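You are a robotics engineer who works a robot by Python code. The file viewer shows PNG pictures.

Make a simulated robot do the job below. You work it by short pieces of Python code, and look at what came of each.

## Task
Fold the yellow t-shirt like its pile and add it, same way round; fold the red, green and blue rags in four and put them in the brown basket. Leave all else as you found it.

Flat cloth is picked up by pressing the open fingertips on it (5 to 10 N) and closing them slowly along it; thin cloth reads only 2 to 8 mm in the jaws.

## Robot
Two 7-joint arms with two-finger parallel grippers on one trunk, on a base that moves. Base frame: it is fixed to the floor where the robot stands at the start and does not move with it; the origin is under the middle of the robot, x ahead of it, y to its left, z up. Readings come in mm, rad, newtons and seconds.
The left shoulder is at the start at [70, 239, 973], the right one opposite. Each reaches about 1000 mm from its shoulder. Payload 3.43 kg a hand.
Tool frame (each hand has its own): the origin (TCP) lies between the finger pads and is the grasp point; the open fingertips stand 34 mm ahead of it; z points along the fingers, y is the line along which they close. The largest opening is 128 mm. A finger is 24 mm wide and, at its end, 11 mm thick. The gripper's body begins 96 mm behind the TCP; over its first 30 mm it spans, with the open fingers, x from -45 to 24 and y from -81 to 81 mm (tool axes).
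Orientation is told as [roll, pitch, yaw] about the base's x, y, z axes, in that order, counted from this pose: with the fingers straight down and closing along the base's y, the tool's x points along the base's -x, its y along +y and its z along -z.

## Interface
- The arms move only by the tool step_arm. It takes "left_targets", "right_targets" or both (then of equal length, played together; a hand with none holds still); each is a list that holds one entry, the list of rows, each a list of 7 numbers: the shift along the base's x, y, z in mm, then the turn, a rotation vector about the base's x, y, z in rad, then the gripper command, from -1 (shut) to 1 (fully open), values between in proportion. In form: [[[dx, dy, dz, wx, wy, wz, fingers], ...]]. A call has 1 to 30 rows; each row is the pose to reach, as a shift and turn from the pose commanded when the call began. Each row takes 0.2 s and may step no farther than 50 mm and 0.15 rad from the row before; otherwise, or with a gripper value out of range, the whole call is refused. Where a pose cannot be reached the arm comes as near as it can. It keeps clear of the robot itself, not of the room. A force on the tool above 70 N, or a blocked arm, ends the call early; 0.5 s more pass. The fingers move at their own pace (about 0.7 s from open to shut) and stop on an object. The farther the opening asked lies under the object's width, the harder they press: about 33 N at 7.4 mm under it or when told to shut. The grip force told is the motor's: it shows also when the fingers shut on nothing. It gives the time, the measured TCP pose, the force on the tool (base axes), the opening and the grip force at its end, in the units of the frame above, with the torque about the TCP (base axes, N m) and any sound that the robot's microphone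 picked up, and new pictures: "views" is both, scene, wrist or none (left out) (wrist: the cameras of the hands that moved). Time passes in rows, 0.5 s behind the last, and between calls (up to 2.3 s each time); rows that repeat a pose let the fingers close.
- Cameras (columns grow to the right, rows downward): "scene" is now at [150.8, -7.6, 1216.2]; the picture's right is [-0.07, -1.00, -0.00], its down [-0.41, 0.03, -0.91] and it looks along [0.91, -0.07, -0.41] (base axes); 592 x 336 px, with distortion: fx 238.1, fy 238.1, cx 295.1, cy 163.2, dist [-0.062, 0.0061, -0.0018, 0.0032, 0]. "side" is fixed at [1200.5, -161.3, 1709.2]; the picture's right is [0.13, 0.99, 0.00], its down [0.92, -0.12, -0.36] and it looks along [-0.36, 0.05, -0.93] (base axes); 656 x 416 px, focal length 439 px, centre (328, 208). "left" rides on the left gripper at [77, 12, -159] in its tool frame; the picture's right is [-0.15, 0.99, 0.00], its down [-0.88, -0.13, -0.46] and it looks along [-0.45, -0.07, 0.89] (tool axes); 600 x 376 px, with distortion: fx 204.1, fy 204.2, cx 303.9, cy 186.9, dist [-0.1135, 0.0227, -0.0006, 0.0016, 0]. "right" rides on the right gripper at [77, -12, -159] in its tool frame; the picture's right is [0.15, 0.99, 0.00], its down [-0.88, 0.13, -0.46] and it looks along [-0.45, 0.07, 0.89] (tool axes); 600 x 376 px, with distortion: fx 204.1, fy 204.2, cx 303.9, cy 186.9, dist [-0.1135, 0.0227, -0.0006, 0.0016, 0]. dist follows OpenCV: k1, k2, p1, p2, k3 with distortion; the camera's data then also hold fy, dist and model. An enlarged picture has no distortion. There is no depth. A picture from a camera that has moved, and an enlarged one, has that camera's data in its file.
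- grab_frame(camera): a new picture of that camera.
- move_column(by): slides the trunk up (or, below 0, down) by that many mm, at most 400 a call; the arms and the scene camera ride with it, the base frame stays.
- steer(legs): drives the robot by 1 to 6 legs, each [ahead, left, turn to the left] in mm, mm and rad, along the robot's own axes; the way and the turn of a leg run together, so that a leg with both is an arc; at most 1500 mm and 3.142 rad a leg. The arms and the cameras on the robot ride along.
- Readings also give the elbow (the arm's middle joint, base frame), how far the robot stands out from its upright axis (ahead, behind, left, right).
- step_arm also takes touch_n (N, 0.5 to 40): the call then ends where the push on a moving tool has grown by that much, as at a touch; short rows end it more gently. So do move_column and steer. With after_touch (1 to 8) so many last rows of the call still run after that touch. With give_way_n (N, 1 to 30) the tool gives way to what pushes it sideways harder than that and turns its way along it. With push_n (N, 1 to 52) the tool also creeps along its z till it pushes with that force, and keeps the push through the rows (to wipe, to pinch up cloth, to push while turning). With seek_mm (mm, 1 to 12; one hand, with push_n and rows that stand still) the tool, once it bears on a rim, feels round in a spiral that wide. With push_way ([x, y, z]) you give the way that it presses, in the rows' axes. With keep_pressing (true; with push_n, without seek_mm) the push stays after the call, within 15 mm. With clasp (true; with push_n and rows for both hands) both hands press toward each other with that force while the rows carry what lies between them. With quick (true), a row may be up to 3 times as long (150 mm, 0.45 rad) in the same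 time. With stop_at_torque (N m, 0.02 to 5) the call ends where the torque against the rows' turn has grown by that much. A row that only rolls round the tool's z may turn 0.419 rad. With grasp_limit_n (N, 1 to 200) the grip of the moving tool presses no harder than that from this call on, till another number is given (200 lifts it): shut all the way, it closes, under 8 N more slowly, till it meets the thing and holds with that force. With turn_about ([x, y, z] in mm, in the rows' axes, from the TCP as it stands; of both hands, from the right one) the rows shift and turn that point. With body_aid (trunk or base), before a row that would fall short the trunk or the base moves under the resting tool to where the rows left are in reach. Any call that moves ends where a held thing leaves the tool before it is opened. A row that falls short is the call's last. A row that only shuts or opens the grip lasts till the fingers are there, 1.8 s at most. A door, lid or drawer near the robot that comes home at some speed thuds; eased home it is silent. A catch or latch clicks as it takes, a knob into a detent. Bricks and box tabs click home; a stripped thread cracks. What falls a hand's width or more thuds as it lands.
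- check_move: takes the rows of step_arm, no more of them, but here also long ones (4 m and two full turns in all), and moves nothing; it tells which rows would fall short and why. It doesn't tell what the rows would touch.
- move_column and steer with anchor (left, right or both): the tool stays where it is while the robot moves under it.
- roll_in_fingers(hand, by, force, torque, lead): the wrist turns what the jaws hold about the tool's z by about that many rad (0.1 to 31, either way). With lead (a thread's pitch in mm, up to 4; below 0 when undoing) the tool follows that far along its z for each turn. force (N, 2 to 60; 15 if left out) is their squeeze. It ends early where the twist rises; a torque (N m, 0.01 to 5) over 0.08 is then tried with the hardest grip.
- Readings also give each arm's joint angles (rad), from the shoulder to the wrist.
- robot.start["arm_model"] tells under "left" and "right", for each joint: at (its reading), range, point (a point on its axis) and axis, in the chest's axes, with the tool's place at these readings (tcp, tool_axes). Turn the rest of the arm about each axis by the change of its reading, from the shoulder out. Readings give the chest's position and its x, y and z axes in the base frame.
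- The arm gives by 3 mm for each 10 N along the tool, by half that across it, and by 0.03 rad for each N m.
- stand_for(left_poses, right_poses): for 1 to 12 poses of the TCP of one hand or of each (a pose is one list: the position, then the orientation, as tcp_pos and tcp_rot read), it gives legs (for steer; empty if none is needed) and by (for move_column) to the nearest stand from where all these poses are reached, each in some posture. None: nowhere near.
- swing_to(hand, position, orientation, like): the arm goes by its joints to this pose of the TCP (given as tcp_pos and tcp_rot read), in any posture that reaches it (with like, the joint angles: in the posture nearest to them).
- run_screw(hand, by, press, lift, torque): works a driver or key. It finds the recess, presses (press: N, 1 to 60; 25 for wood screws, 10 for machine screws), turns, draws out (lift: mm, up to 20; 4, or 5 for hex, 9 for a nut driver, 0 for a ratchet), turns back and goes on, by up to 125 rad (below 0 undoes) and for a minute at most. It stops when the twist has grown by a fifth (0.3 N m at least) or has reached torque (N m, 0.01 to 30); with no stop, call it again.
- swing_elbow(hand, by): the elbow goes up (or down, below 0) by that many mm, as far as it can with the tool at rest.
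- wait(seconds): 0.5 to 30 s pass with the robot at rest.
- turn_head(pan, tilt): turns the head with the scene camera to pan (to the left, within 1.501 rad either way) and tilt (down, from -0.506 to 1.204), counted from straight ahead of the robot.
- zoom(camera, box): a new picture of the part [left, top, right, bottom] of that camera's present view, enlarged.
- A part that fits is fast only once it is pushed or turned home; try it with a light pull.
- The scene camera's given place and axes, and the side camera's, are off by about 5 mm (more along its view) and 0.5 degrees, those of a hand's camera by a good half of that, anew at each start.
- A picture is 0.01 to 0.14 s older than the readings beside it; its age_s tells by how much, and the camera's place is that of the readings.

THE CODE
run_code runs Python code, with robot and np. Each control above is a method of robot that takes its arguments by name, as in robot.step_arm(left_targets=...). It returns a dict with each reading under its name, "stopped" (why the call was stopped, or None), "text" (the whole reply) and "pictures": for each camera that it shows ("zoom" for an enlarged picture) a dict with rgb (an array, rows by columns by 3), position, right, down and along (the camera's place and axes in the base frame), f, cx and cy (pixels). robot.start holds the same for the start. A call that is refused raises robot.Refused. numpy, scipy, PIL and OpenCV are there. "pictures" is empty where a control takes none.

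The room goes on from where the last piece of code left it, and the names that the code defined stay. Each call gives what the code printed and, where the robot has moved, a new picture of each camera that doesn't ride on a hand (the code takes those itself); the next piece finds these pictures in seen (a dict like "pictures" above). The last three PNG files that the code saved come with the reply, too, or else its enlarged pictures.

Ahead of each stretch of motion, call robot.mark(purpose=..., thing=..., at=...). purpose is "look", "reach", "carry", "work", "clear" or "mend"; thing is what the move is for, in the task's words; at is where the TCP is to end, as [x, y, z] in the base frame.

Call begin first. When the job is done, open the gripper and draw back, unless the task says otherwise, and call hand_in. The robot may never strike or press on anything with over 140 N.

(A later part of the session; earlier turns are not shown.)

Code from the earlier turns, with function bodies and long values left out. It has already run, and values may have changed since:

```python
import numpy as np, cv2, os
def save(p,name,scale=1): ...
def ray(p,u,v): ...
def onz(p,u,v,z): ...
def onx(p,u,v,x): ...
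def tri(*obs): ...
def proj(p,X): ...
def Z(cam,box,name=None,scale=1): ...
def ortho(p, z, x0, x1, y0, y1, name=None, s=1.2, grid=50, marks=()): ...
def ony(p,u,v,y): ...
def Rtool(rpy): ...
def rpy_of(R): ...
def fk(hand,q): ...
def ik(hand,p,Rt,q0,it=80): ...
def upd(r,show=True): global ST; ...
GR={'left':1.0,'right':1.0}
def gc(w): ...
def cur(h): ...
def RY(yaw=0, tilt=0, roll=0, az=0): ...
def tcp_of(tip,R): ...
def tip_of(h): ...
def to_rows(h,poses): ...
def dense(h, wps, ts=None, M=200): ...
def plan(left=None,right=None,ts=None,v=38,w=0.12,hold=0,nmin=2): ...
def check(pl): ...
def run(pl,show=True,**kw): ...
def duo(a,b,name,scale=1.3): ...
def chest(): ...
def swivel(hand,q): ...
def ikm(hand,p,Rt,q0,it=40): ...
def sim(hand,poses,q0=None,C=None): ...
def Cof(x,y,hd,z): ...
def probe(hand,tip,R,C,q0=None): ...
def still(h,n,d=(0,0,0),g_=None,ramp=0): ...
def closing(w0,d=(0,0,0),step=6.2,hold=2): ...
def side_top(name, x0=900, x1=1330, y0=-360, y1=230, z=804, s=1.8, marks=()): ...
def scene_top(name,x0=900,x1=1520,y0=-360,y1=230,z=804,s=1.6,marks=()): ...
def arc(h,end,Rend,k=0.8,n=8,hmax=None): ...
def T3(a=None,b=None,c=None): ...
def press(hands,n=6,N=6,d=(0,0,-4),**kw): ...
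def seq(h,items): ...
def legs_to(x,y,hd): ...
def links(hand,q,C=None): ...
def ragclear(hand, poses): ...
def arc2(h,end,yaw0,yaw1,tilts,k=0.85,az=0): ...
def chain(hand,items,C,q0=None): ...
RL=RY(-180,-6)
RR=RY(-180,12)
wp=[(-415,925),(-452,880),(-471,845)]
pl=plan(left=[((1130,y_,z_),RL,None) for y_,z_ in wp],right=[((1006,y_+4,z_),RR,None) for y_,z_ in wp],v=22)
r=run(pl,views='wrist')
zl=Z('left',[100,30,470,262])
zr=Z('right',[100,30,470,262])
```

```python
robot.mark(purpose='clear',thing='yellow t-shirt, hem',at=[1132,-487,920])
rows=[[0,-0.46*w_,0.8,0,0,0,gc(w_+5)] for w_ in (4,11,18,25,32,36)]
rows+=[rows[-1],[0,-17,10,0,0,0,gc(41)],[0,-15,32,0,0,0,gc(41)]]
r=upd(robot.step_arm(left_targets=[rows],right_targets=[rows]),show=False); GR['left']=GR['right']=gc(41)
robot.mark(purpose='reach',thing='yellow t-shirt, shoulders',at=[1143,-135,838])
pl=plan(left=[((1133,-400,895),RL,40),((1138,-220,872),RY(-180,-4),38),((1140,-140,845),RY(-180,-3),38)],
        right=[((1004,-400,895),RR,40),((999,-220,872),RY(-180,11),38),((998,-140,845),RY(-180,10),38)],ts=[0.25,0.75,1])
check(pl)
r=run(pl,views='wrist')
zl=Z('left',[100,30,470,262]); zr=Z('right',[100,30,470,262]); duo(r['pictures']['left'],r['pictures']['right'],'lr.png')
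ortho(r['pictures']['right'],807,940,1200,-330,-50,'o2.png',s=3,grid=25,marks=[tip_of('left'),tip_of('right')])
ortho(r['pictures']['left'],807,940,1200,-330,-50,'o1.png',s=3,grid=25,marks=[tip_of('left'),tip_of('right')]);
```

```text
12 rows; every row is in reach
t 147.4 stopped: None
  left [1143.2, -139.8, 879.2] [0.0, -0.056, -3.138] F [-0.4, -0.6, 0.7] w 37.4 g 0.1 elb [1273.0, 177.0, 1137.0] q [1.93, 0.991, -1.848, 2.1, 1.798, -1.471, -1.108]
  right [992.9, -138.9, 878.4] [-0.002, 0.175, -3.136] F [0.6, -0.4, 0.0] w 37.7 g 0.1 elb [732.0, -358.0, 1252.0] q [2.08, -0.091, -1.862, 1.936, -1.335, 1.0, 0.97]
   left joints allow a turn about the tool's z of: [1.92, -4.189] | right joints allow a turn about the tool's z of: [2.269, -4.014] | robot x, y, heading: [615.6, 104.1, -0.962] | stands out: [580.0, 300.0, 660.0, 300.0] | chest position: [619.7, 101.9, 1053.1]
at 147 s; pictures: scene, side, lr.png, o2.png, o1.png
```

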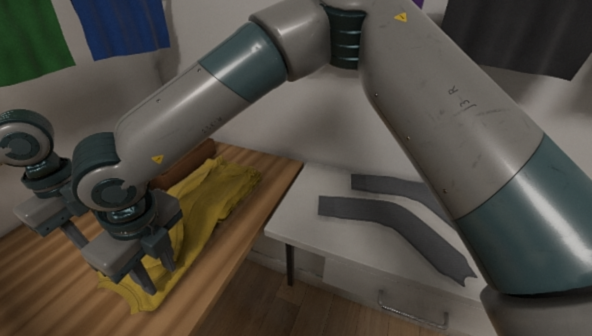

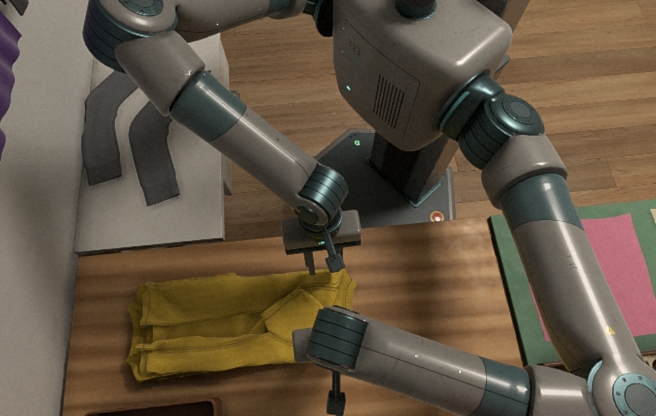

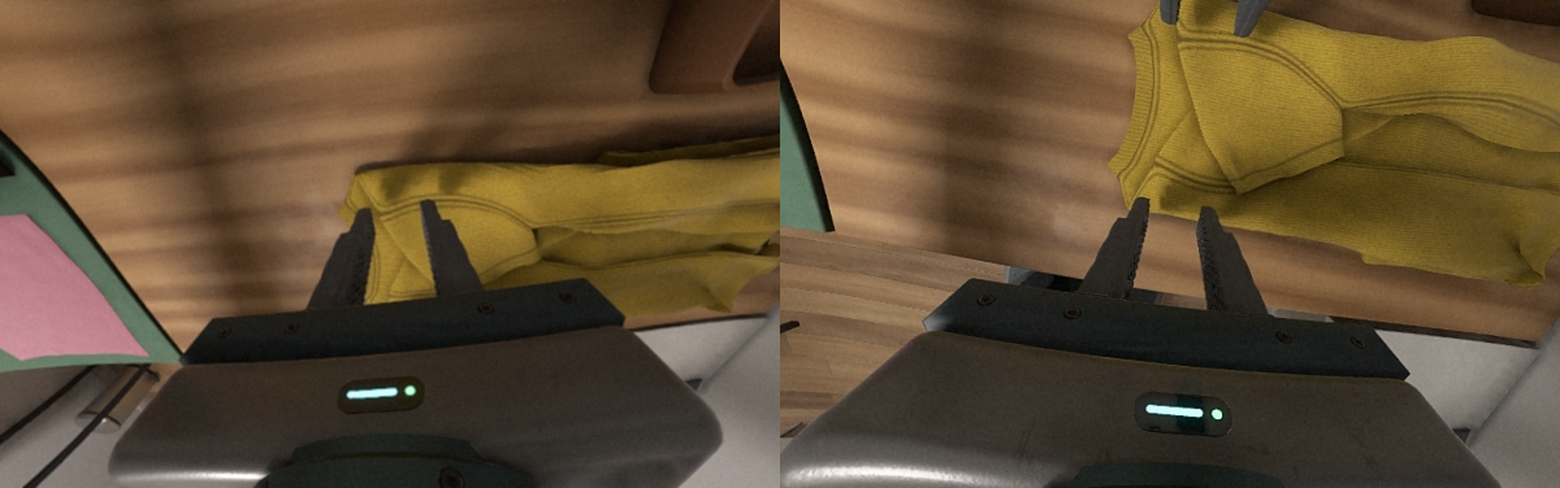

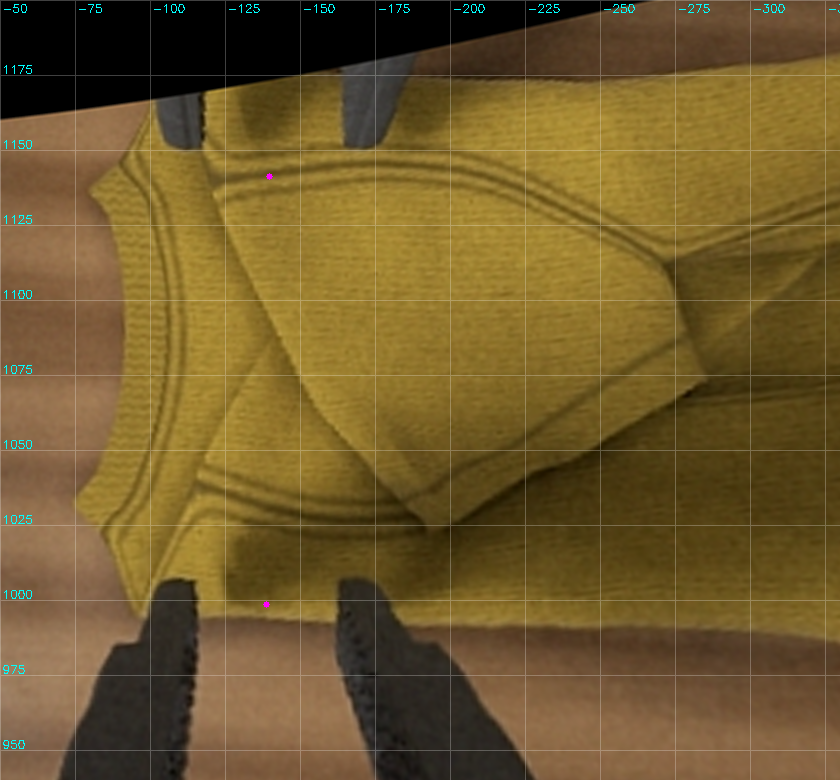

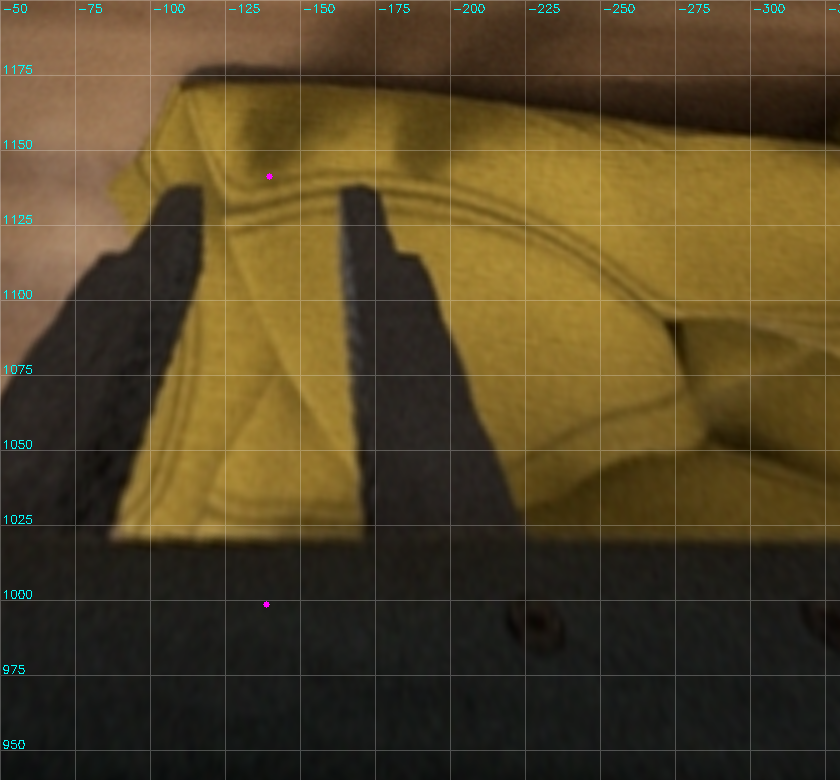

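```python
RL=RY(-183,-3); RR=RY(-183,10)
pl=plan(left=[((1156,-133,818),RL,34)],right=[((1010,-122,818),RR,34)],v=15,nmin=3)
r=run(pl,show=False)
r=press(['left','right'],n=7,N=8,d=(0,0,-6)); print(tip_of('left'),tip_of('right'))
def closing(w0,d=(0,0,0),step=5.6,hold=2):
    ws=list(np.arange(w0-step,9,-step))+[0]; rows=[]
    for w_ in ws: rows.append([*(np.array(d,float)*min(1,(w0-w_)/(w0-4))).tolist(),0,0,0,gc(w_)])
    return rows+[rows[-1]]*hold
r=upd(robot.step_arm(left_targets=[closing(34,(0,-14.5,0))],right_targets=[closing(34,(0,-14.5,0))],push_n=8,push_way=[0,0,-1],views='wrist'))
GR['left']=GR['right']=-1.0
zl=Z('left',[130,50,470,263]); zr=Z('right',[130,20,470,233]); duo(zl,zr,'lr.png'); Z('side',[110,240,380,400],'b.png',1.7); print(tip_of('left'),tip_of('right'))
```

```text
t 151.0 stopped: None
  left [1156.7, -133.3, 838.7] [0.004, -0.047, 3.086] F [-0.2, 0.4, 8.2] w 34.3 g 0.1 elb [1277.0, 185.0, 1115.0] q [1.854, 1.019, -1.871, 2.1, 1.709, -1.428, -1.192]
  right [1003.8, -122.4, 839.5] [-0.002, 0.171, 3.089] F [0.7, 0.2, 7.3] w 34.7 g 0.0 elb [760.0, -339.0, 1235.0] q [2.047, -0.171, -1.923, 1.908, -1.393, 0.948, 1.084]
   left joints allow a turn about the tool's z of: [1.745, -4.189] | right joints allow a turn about the tool's z of: [1.92, -4.014] | robot x, y, heading: [615.6, 104.1, -0.962] | stands out: [590.0, 300.0, 670.0, 310.0] | chest position: [618.9, 102.6, 1053.5]
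[1155.09751214 -133.34703162  804.73781779] [1009.58127021 -122.63623888  805.99595389]
t 152.7 stopped: None
  left [1157.0, -147.2, 838.9] [0.0, -0.051, 3.088] F [-1.1, 2.2, 7.6] w 3.7 g 32.4 elb [1277.0, 170.0, 1115.0] q [1.843, 0.986, -1.862, 2.061, 1.717, -1.428, -1.196]
  right [1004.0, -136.3, 839.4] [-0.01, 0.173, 3.089] F [0.2, 0.9, 9.5] w 4.4 g 32.9 elb [752.0, -351.0, 1231.0] q [2.035, -0.141, -1.93, 1.904, -1.393, 0.946, 1.051]
   left joints allow a turn about the tool's z of: [1.745, -4.189] | right joints allow a turn about the tool's z of: [2.094, -4.014] | robot x, y, heading: [615.6, 104.1, -0.962] | stands out: [600.0, 300.0, 660.0, 300.0] | chest position: [618.8, 102.8, 1053.3]
[1155.26924009 -147.10715508  804.94420742] [1009.86219183 -136.26812771  805.9091999 ]
at 153 s; pictures: scene, side, lr.png, b.png
```

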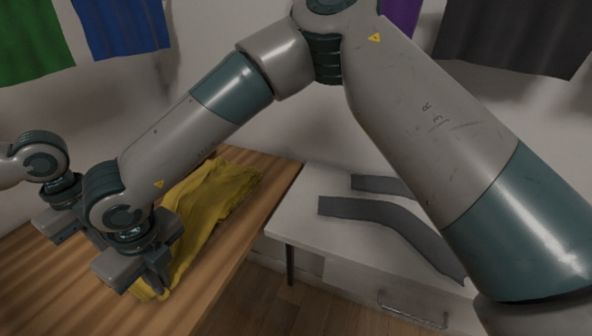

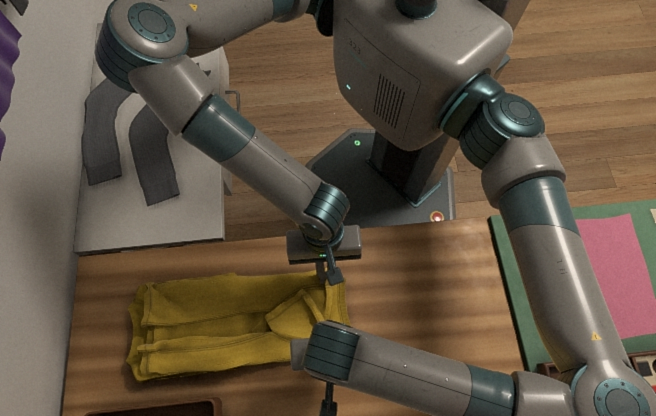

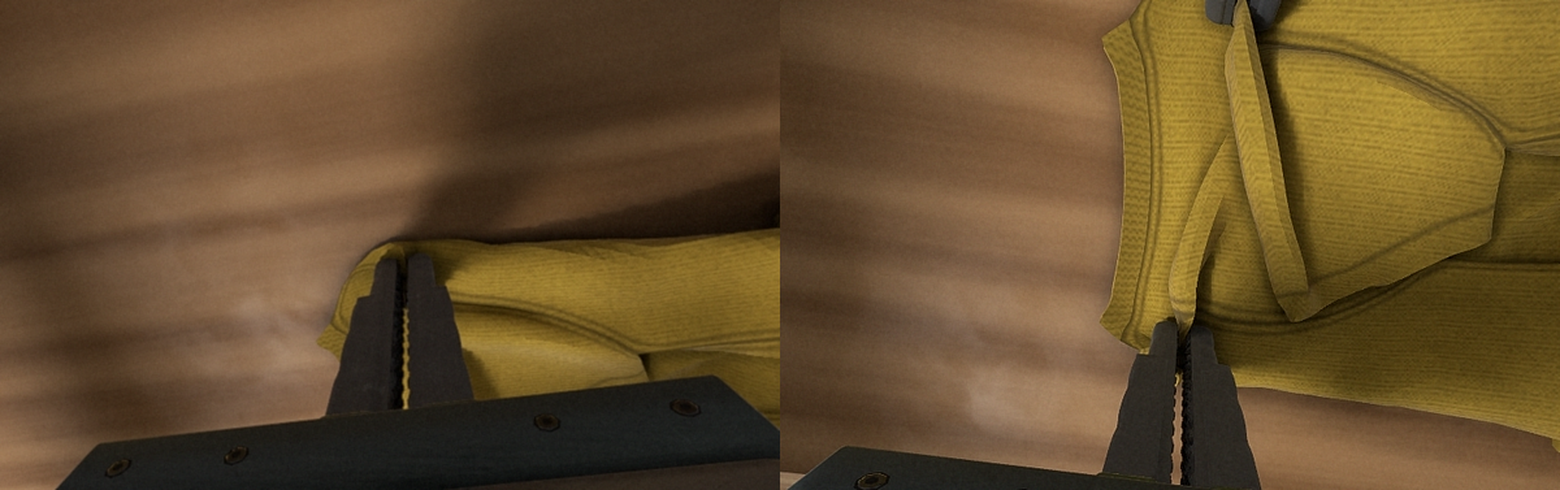

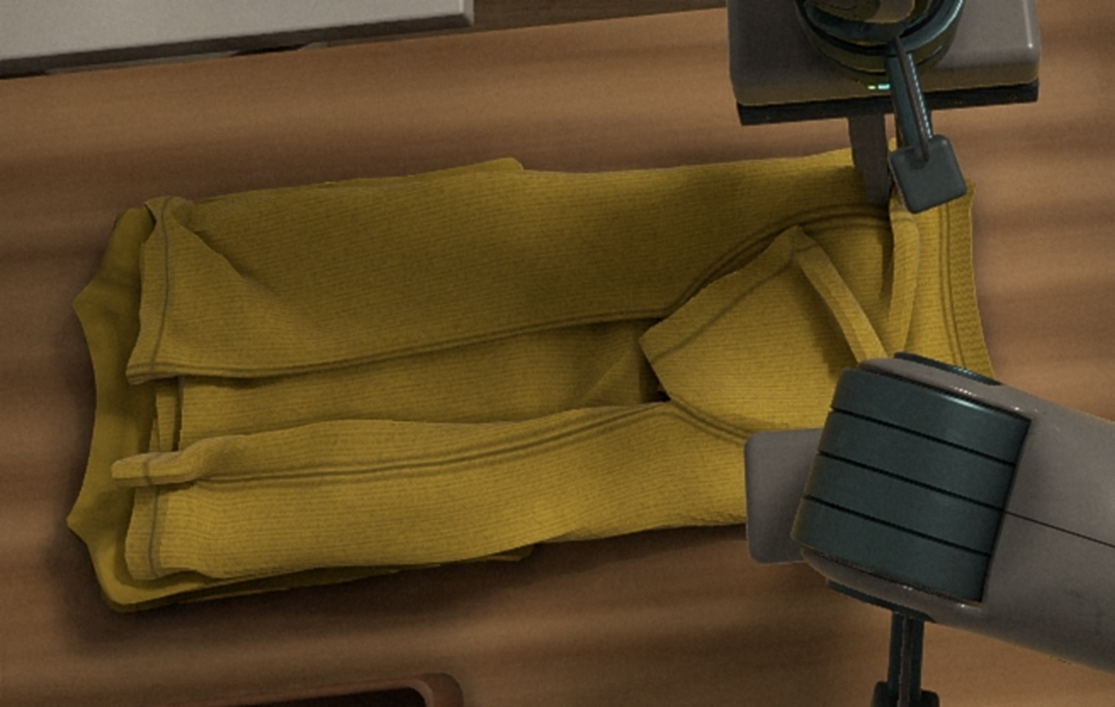

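```python
robot.mark(purpose='work',thing='yellow t-shirt, fold in half onto its pile',at=[1141,-476,902])
RL=RY(-180,-3); RR=RY(-180,10)
wp=[(0,-5,830),(-3,-25,875),(-8,-70,920),(-12,-125,945)]
pl=plan(left=[((1155+dx,-146+dy,z_),RL,None) for dx,dy,z_ in wp],right=[((1010+dx*1.2,-137+dy*1.04,z_),RR,None) for dx,dy,z_ in wp],v=24)
check(pl); print([o[3].round() for o in sim('right',pl['right'])][::4])
r=run(pl,views='wrist')
zl=Z('left',[100,30,500,280]); zr=Z('right',[100,0,500,250]); duo(zl,zr,'lr.png'); Z('scene',[60,130,300,300],'a.png',1.8); Z('side',[110,220,400,416],'b.png',1.6);
```

```text
11 rows; every row is in reach
[array([ 750., -363., 1213.]), array([ 711., -390., 1229.]), array([ 663., -418., 1240.])]
t 155.5 stopped: None
  left [1145.3, -271.3, 975.5] [0.003, -0.054, 3.138] F [-0.9, -0.6, 0.2] w 3.7 g 33.1 elb [1241.0, 58.0, 1186.0] q [1.972, 0.686, -1.744, 1.67, 1.93, -1.602, -1.218]
  right [990.1, -268.0, 975.2] [0.007, 0.171, 3.138] F [0.3, -0.1, 0.0] w 4.4 g 33.0 elb [648.0, -411.0, 1270.0] q [2.117, 0.143, -1.801, 1.773, -1.164, 1.203, 0.583]
   left joints allow a turn about the tool's z of: [1.745, -4.538] | right joints allow a turn about the tool's z of: [3.316, -3.665] | robot x, y, heading: [615.6, 104.1, -0.962] | stands out: [690.0, 300.0, 570.0, 330.0] | chest position: [619.4, 100.9, 1053.3]
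at 157 s; pictures: scene, side, lr.png, a.png, b.png
```

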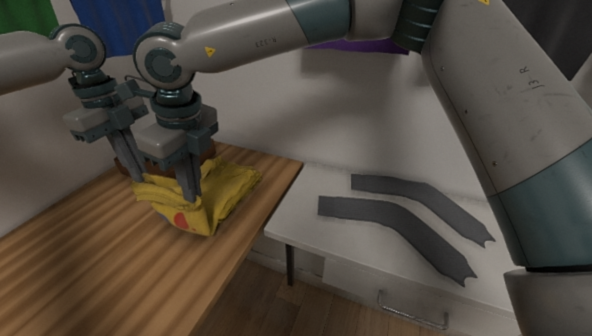

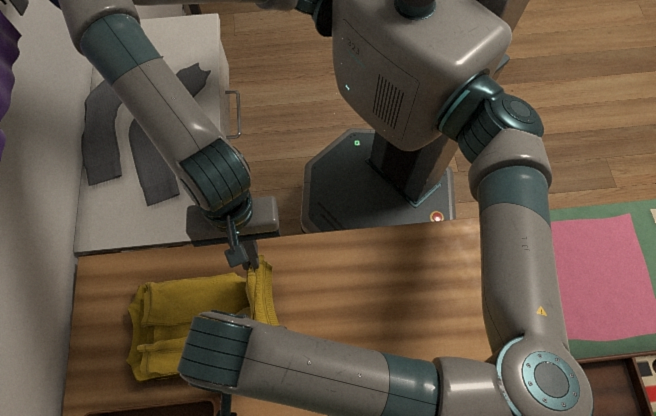

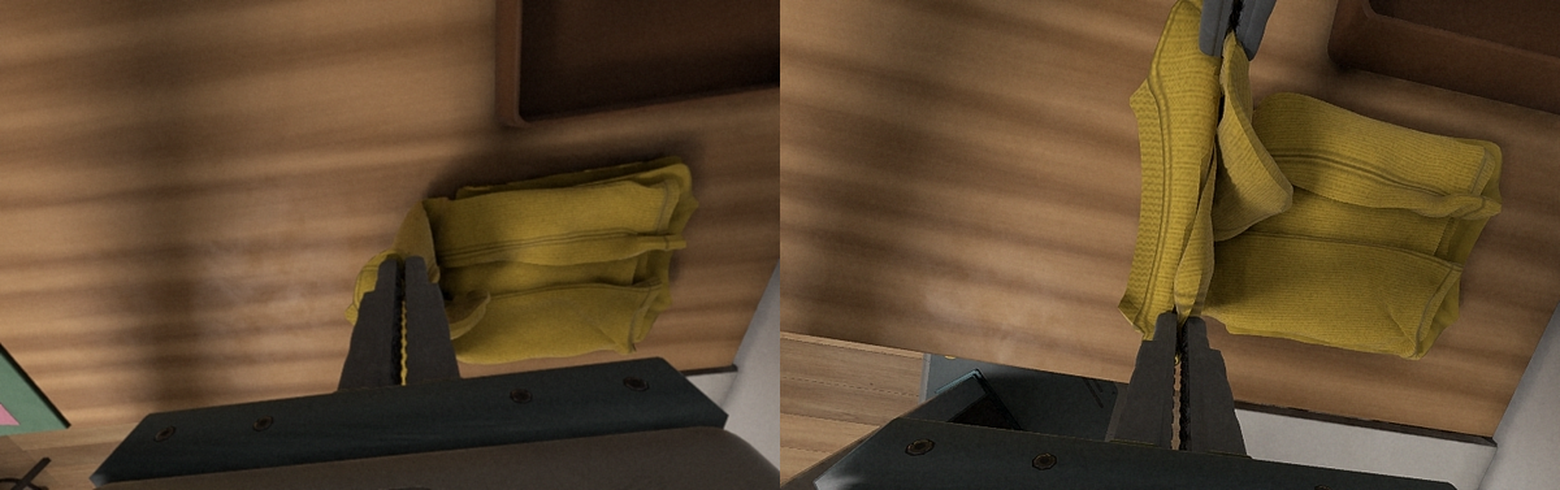

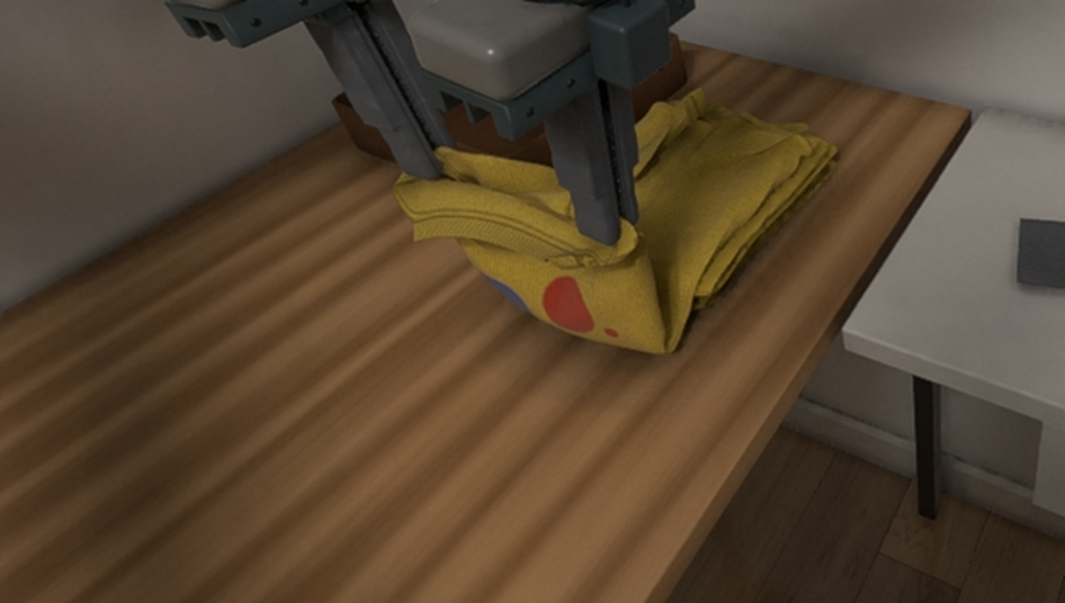

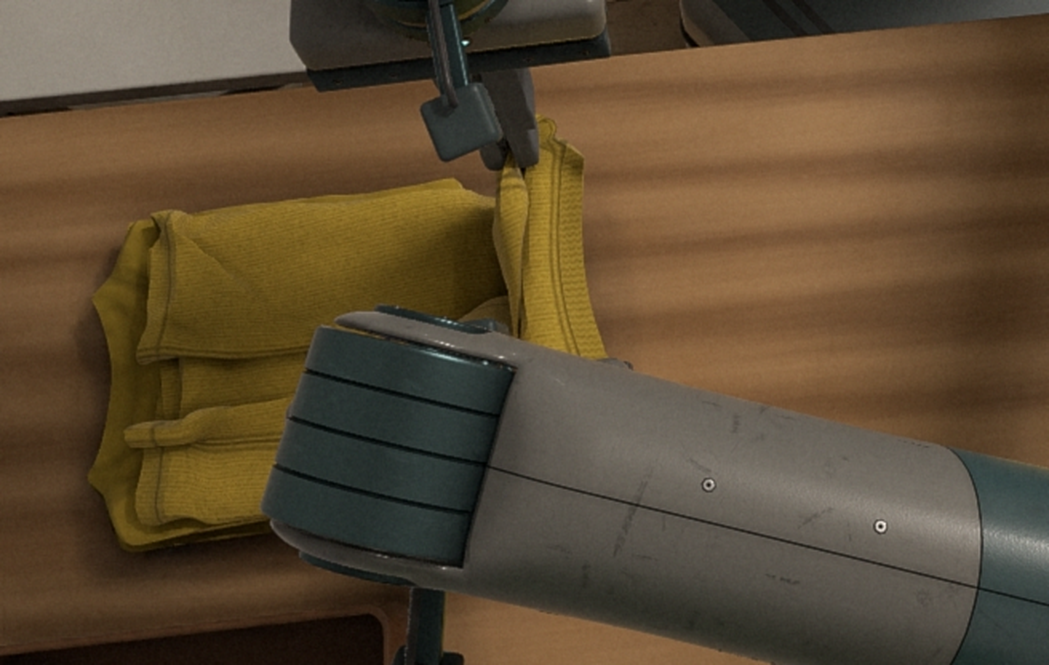

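```python
wp=[(-330,956),(-398,937),(-448,900),(-470,876)]
pl=plan(left=[((1141,y_,z_),RY(-180,-3,roll=ro),None) for (y_,z_),ro in zip(wp,(2,4,5,5))],right=[((995,y_,z_),RY(-180,10,roll=ro),None) for (y_,z_),ro in zip(wp,(2,4,5,5))],v=22)
print('wrist lean',RY(-180,0,roll=5)[:,2])
check(pl); print([o[3].round() for o in sim('right',pl['right'])][::4])
r=run(pl,views='wrist')
zl=Z('left',[100,30,500,280]); zr=Z('right',[100,0,500,250]); duo(zl,zr,'lr.png'); Z('scene',[140,130,300,250],'a.png',1.8)
ortho(zr,858,930,1230,-580,-250,'o2.png',s=2.5,grid=25,marks=[tip_of('left'),tip_of('right')]);
```

```text
wrist lean [ 0.          0.08715574 -0.9961947 ]
13 rows; every row is in reach
[array([ 647., -414., 1266.]), array([ 620., -442., 1243.]), array([ 611., -464., 1204.]), array([ 612., -476., 1170.])]
t 161.3 stopped: None
  left [1142.7, -473.9, 909.8] [-0.089, -0.049, -3.138] F [-1.5, 0.6, 0.7] w 3.7 g 33.5 elb [1105.0, -155.0, 1128.0] q [1.759, 0.103, -1.761, 0.682, 1.862, -1.696, -1.609]
  right [988.2, -473.0, 909.5] [-0.091, 0.181, 3.129] F [0.2, 0.8, 0.4] w 4.4 g 33.1 elb [606.0, -477.0, 1172.0] q [1.88, 0.314, -1.845, 1.391, -1.173, 1.271, 0.045]
   left joints allow a turn about the tool's z of: [1.396, -4.712] | right joints allow a turn about the tool's z of: [3.316, -2.967] | robot x, y, heading: [615.6, 104.1, -0.962] | stands out: [870.0, 300.0, 330.0, 420.0] | chest position: [618.8, 99.3, 1053.5]
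at 162 s; pictures: scene, side, lr.png, a.png, o2.png
```

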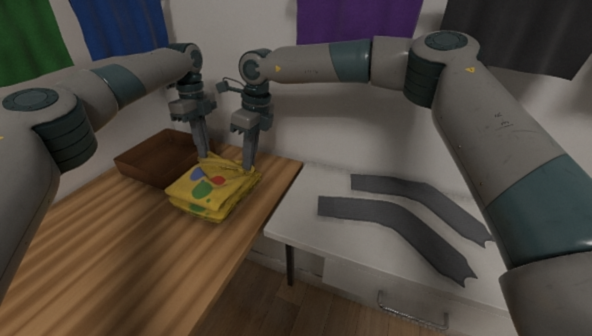

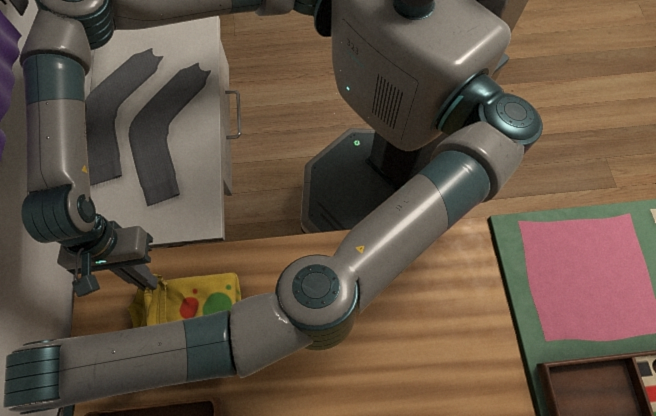

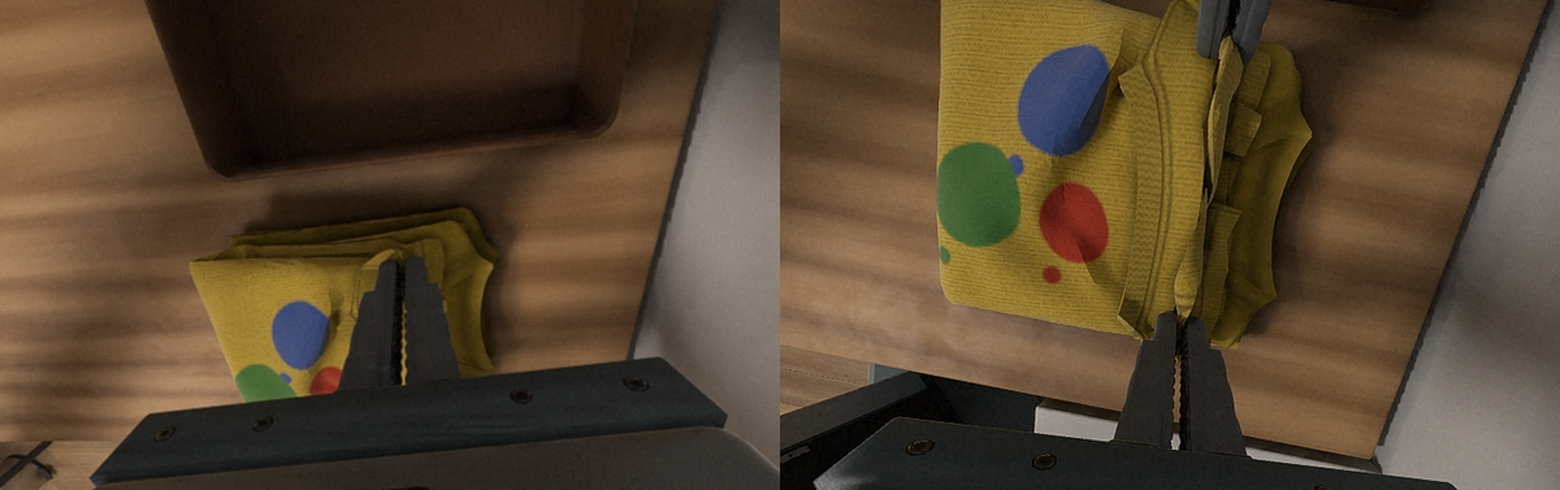

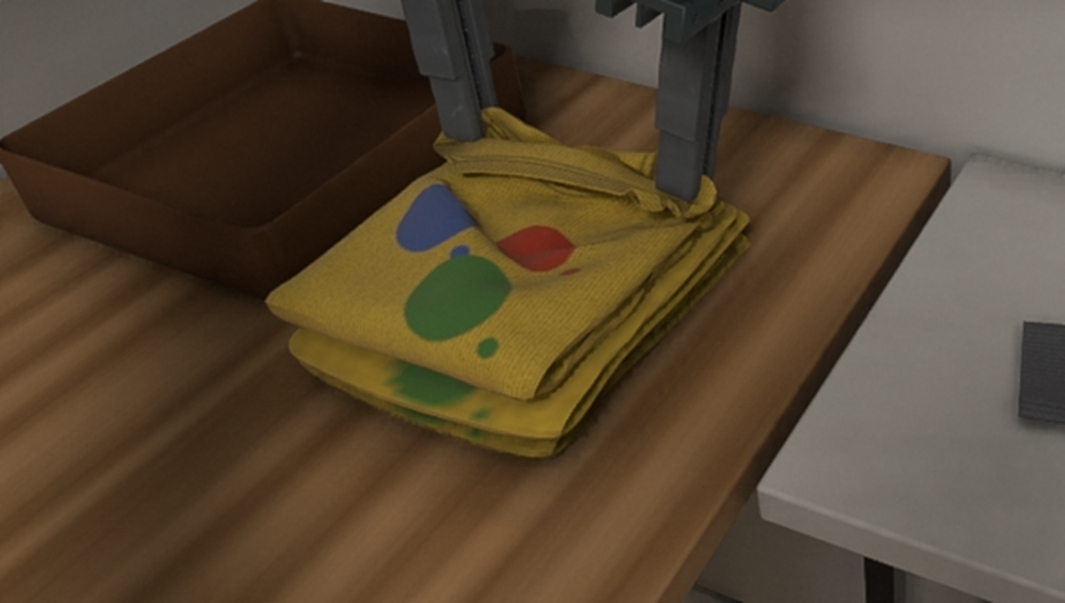

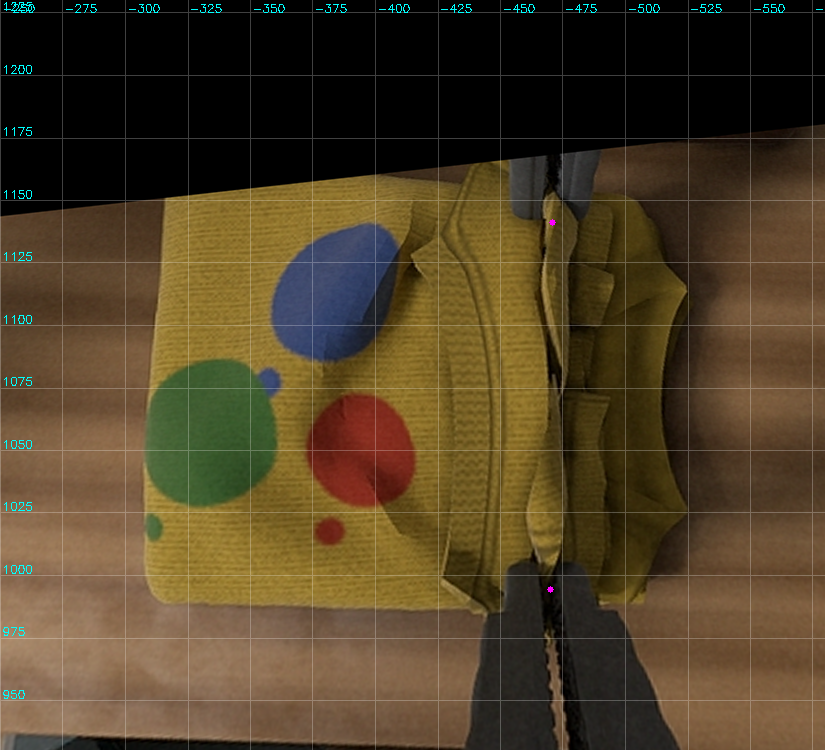

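```python
robot.mark(purpose='clear',thing='yellow t-shirt, shoulders',at=[1142,-455,935])
items=[(-472,875,0,5),(-473,874,12,5),(-475,876,28,4),(-474,882,42,2),(-468,892,50,-2),(-458,902,50,-6)]
pl={'left':seq('left',[((1141,y_,z_),RY(-180,-3,roll=ro),w_) for y_,z_,w_,ro in items]),'right':seq('right',[((995,y_,z_),RY(-180,10,roll=ro),w_) for y_,z_,w_,ro in items])}
check(pl)
r=run(pl,views='wrist')
zl=Z('left',[100,30,500,280]); zr=Z('right',[100,0,500,250]); duo(zl,zr,'lr.png'); Z('scene',[160,135,280,225],'a.png',1.8)
ortho(zr,860,930,1230,-580,-250,'o2.png',s=2.5,grid=25,marks=[tip_of('left'),tip_of('right')]);
```

```text
6 rows; every row is in reach
t 164.2 stopped: None
  left [1142.7, -453.5, 935.8] [0.105, -0.05, 3.142] F [-1.6, 0.6, 0.0] w 49.6 g 0.0 elb [1169.0, -87.0, 1157.0] q [1.838, 0.319, -1.758, 1.098, 1.873, -1.484, -1.422]
  right [989.8, -454.3, 934.8] [0.106, 0.171, -3.126] F [0.1, 0.5, -0.1] w 50.3 g 0.0 elb [612.0, -459.0, 1214.0] q [1.988, 0.274, -1.895, 1.525, -1.302, 1.251, 0.218]
   left joints allow a turn about the tool's z of: [1.571, -4.712] | right joints allow a turn about the tool's z of: [3.142, -3.142] | robot x, y, heading: [615.6, 104.1, -0.962] | stands out: [820.0, 300.0, 420.0, 400.0] | chest position: [619.1, 99.6, 1052.5]
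at 164 s; pictures: scene, side, lr.png, a.png, o2.png
```

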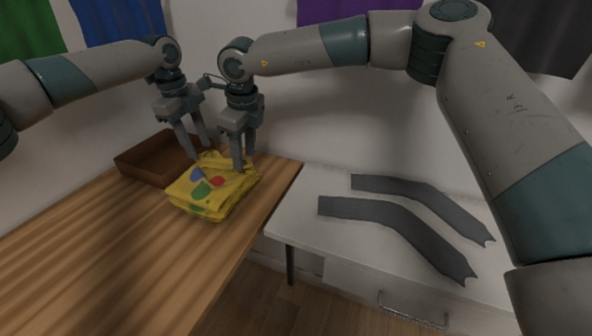

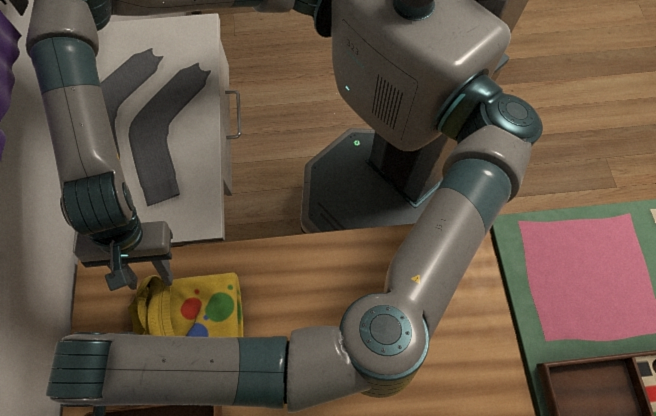

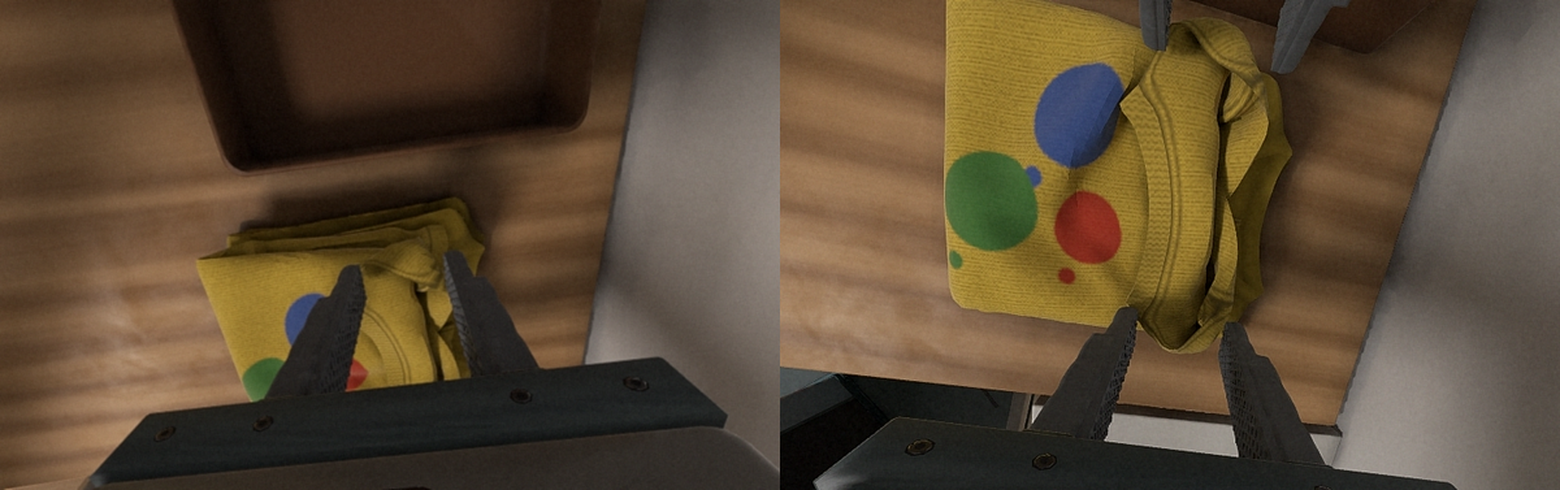

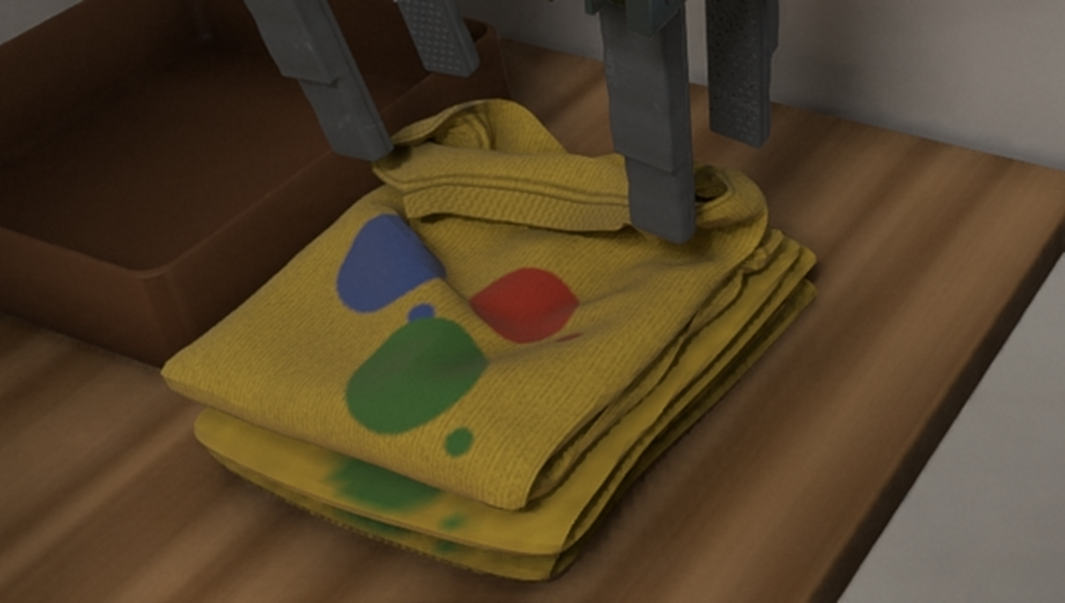

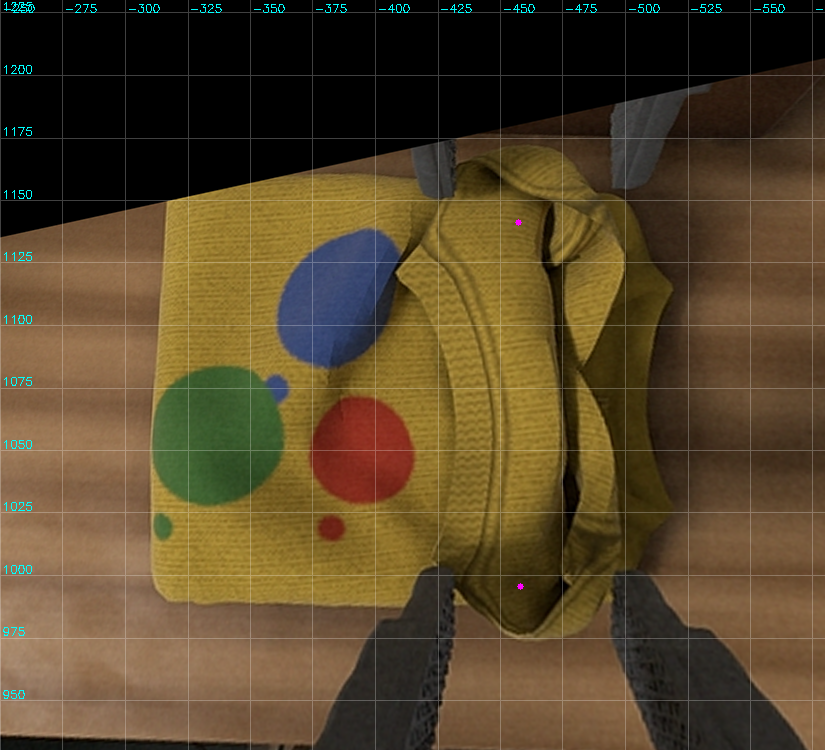

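```python
A=Z('scene',[160,135,280,225]); Sd=Z('side',[120,265,250,345],'b.png',1.6)
def zr_(u,v): return (zr,u/1.3-600,v/1.3)
def zl_(u,v): return (zl,u/1.3,v/1.3)
def a_(u,v): return (A,u/1.8,v/1.8)
print('far collar tip',tri(zr_(1120,107),a_(407,218)))
print('small blue',tri(zr_(1034,176),a_(421,313)))
print('red',tri(zr_(1088,228),a_(526,304)))
print('small green',tri(zr_(956,260),a_(458,441)))
print('fold far corner',tri(zl_(198,260),a_(163,372)))
save(zr,'a.png',2)
```

```text
far collar tip (array([1106.39413539, -412.37955147,  893.02811749]), [2.3, 2.3])
small blue (array([1068.31375527, -370.24290321,  886.65033109]), [3.0, 3.0])
red (array([1045.88288121, -399.4258127 ,  874.14778704]), [4.8, 4.8])
small green (array([1018.44173581, -325.10212508,  877.09749521]), [2.8, 2.8])
fold far corner (array([1160.66959135, -327.95751108,  861.82168185]), [0.3, 0.3])
at 164 s; pictures: b.png, a.png
```

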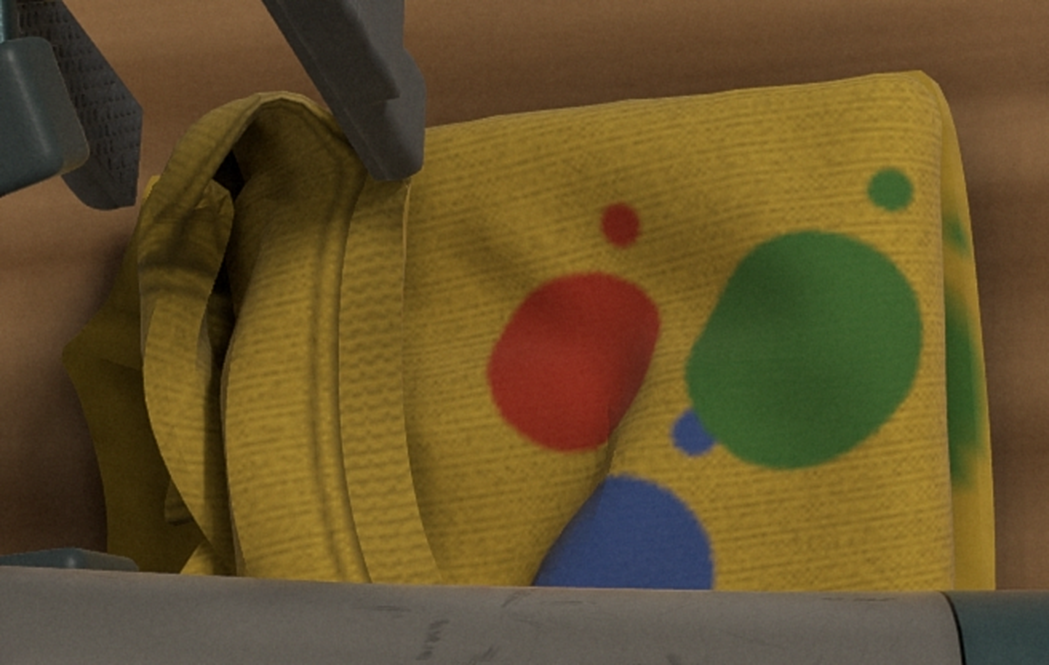

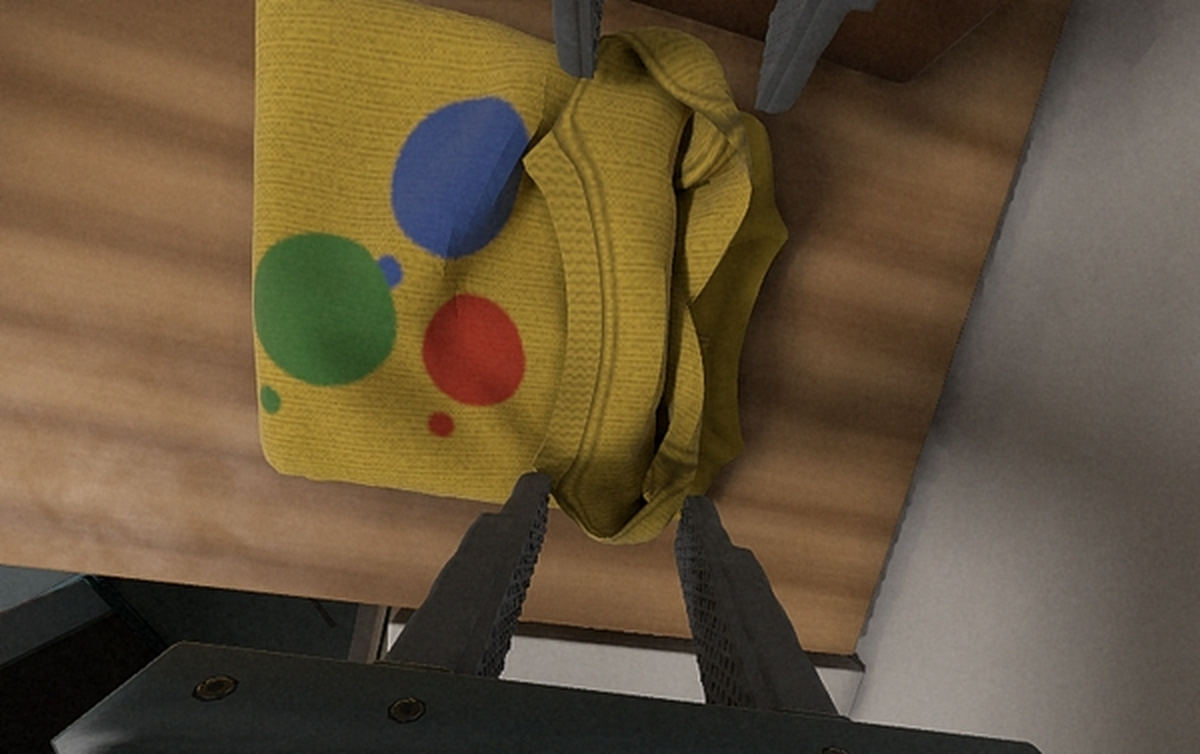

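```python
def s_(u,v): return (Sd,u/1.6,v/1.6)
def z2(u,v): return (zr,u/2,v/2)
for nm,obs in {'small blue':(z2(390,271),s_(692,433),a_(421,313)),'red':(z2(474,349),s_(573,362),a_(526,304)),'small red':(z2(441,425),s_(620,224),a_(567,337)),'small green':(z2(270,399),s_(890,189),a_(458,441)),'green':(z2(324,309),s_(803,349),a_(415,376))}.items():
    X,e=tri(*obs); X2,e2=tri(*obs[:2]); print(nm,X.round(),e,X2.round(),e2)
# collar edge: intersect rays of the right camera with the edge seen in the scene / side picture
for uv in ((566,300),(560,240),(563,380)):
    o,d=ray(zr,uv[0]/2,uv[1]/2)
    print(uv,[(z_,(o+d*(z_-o[2])/d[2]).round()[:2].tolist(),(proj(A,o+d*(z_-o[2])/d[2])*1.8).round().tolist(),(proj(Sd,o+d*(z_-o[2])/d[2])*1.6).round().tolist()) for z_ in(870,880,890)])
```

```text
small blue [1069. -370.  886.] [2.9, 0.6, 3.2] [1070. -369.  891.] [0.0, 0.0]
red [1047. -400.  873.] [5.0, 0.8, 5.1] [1050. -398.  884.] [0.2, 0.2]
small red [1017. -388.  875.] [3.8, 0.5, 3.6] [1020. -387.  883.] [0.8, 0.8]
small green [1018. -325.  877.] [3.2, 0.6, 2.8] [1020. -324.  881.] [1.4, 1.4]
green [1053. -346.  880.] [3.0, 0.4, 2.7] [1054. -345.  885.] [0.8, 0.8]
(566, 300) [(870, [1074.0, -430.0], [504.0, 254.0], [451.0, 497.0]), (880, [1072.0, -430.0], [502.0, 236.0], [437.0, 485.0]), (890, [1071.0, -430.0], [500.0, 218.0], [424.0, 473.0])]
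(560, 240) [(870, [1094.0, -425.0], [457.0, 250.0], [472.0, 585.0]), (880, [1092.0, -425.0], [457.0, 232.0], [458.0, 571.0]), (890, [1090.0, -425.0], [456.0, 214.0], [443.0, 556.0])]
(563, 380) [(870, [1044.0, -432.0], [567.0, 267.0], [441.0, 367.0]), (880, [1044.0, -432.0], [563.0, 248.0], [428.0, 360.0]), (890, [1044.0, -432.0], [559.0, 230.0], [415.0, 352.0])]
at 164 s; pictures: none, as the robot has not moved
```

```python
robot.mark(purpose='work',thing='yellow t-shirt, stroke the collar flat',at=[1065,-540,915])
pl=plan(left=[((1150,-400,935),RY(-175,-3,roll=-6),44),((1170,-260,950),RY(-150,0),44),((1170,-160,950),RY(-130,0),44)],
        right=[((1000,-440,918),RY(-172,9),48),((1040,-412,915),RY(-120,3),44),((1065,-404,897),RY(-90),44)],ts=[0.25,0.7,1],w=0.14)
check(pl)
r=run(pl,show=False)
Rq=seq('right',[((1065,y_,z_),RY(-90,roll=ro),44) for y_,z_,ro in ((-405,888,0),(-408,881,0),(-418,879,0),(-432,879,0),(-446,880,0),(-460,881,0),(-474,882,-2),(-488,882,-4),(-502,881,-7),(-516,879,-10),(-530,878,-13),(-542,882,-15),(-548,900,-16))])
check({'right':Rq})
r=run({'right':Rq},views='wrist')
zr=Z('right',[130,10,500,242],'b.png',1.8); Z('scene',[160,135,280,225],'a.png',1.8); Z('side',[110,255,260,395],'c.png',1.5);
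```

```text
15 rows; every row is in reach
13 rows; every row is in reach
t 171.7 stopped: None
  left [1169.6, -160.3, 984.4] [-0.002, -0.002, -2.272] F [-0.4, -0.1, 0.4] w 43.9 g 0.1 elb [1255.0, 168.0, 1201.0] q [2.15, 0.916, -1.88, 1.936, 1.944, -1.597, -0.342]
  right [1064.4, -538.5, 932.5] [0.01, -0.276, -1.571] F [0.3, 0.0, -0.4] w 44.2 g 0.2 elb [725.0, -410.0, 1164.0] q [1.852, -0.005, -1.85, 0.909, -1.454, 1.494, -1.648]
   right joints allow a turn about the tool's z of: [4.712, -1.222] | robot x, y, heading: [615.6, 104.1, -0.962] | stands out: [820.0, 300.0, 640.0, 300.0] | chest position: [619.8, 101.2, 1053.3]
at 172 s; pictures: scene, side, b.png, a.png, c.png
```

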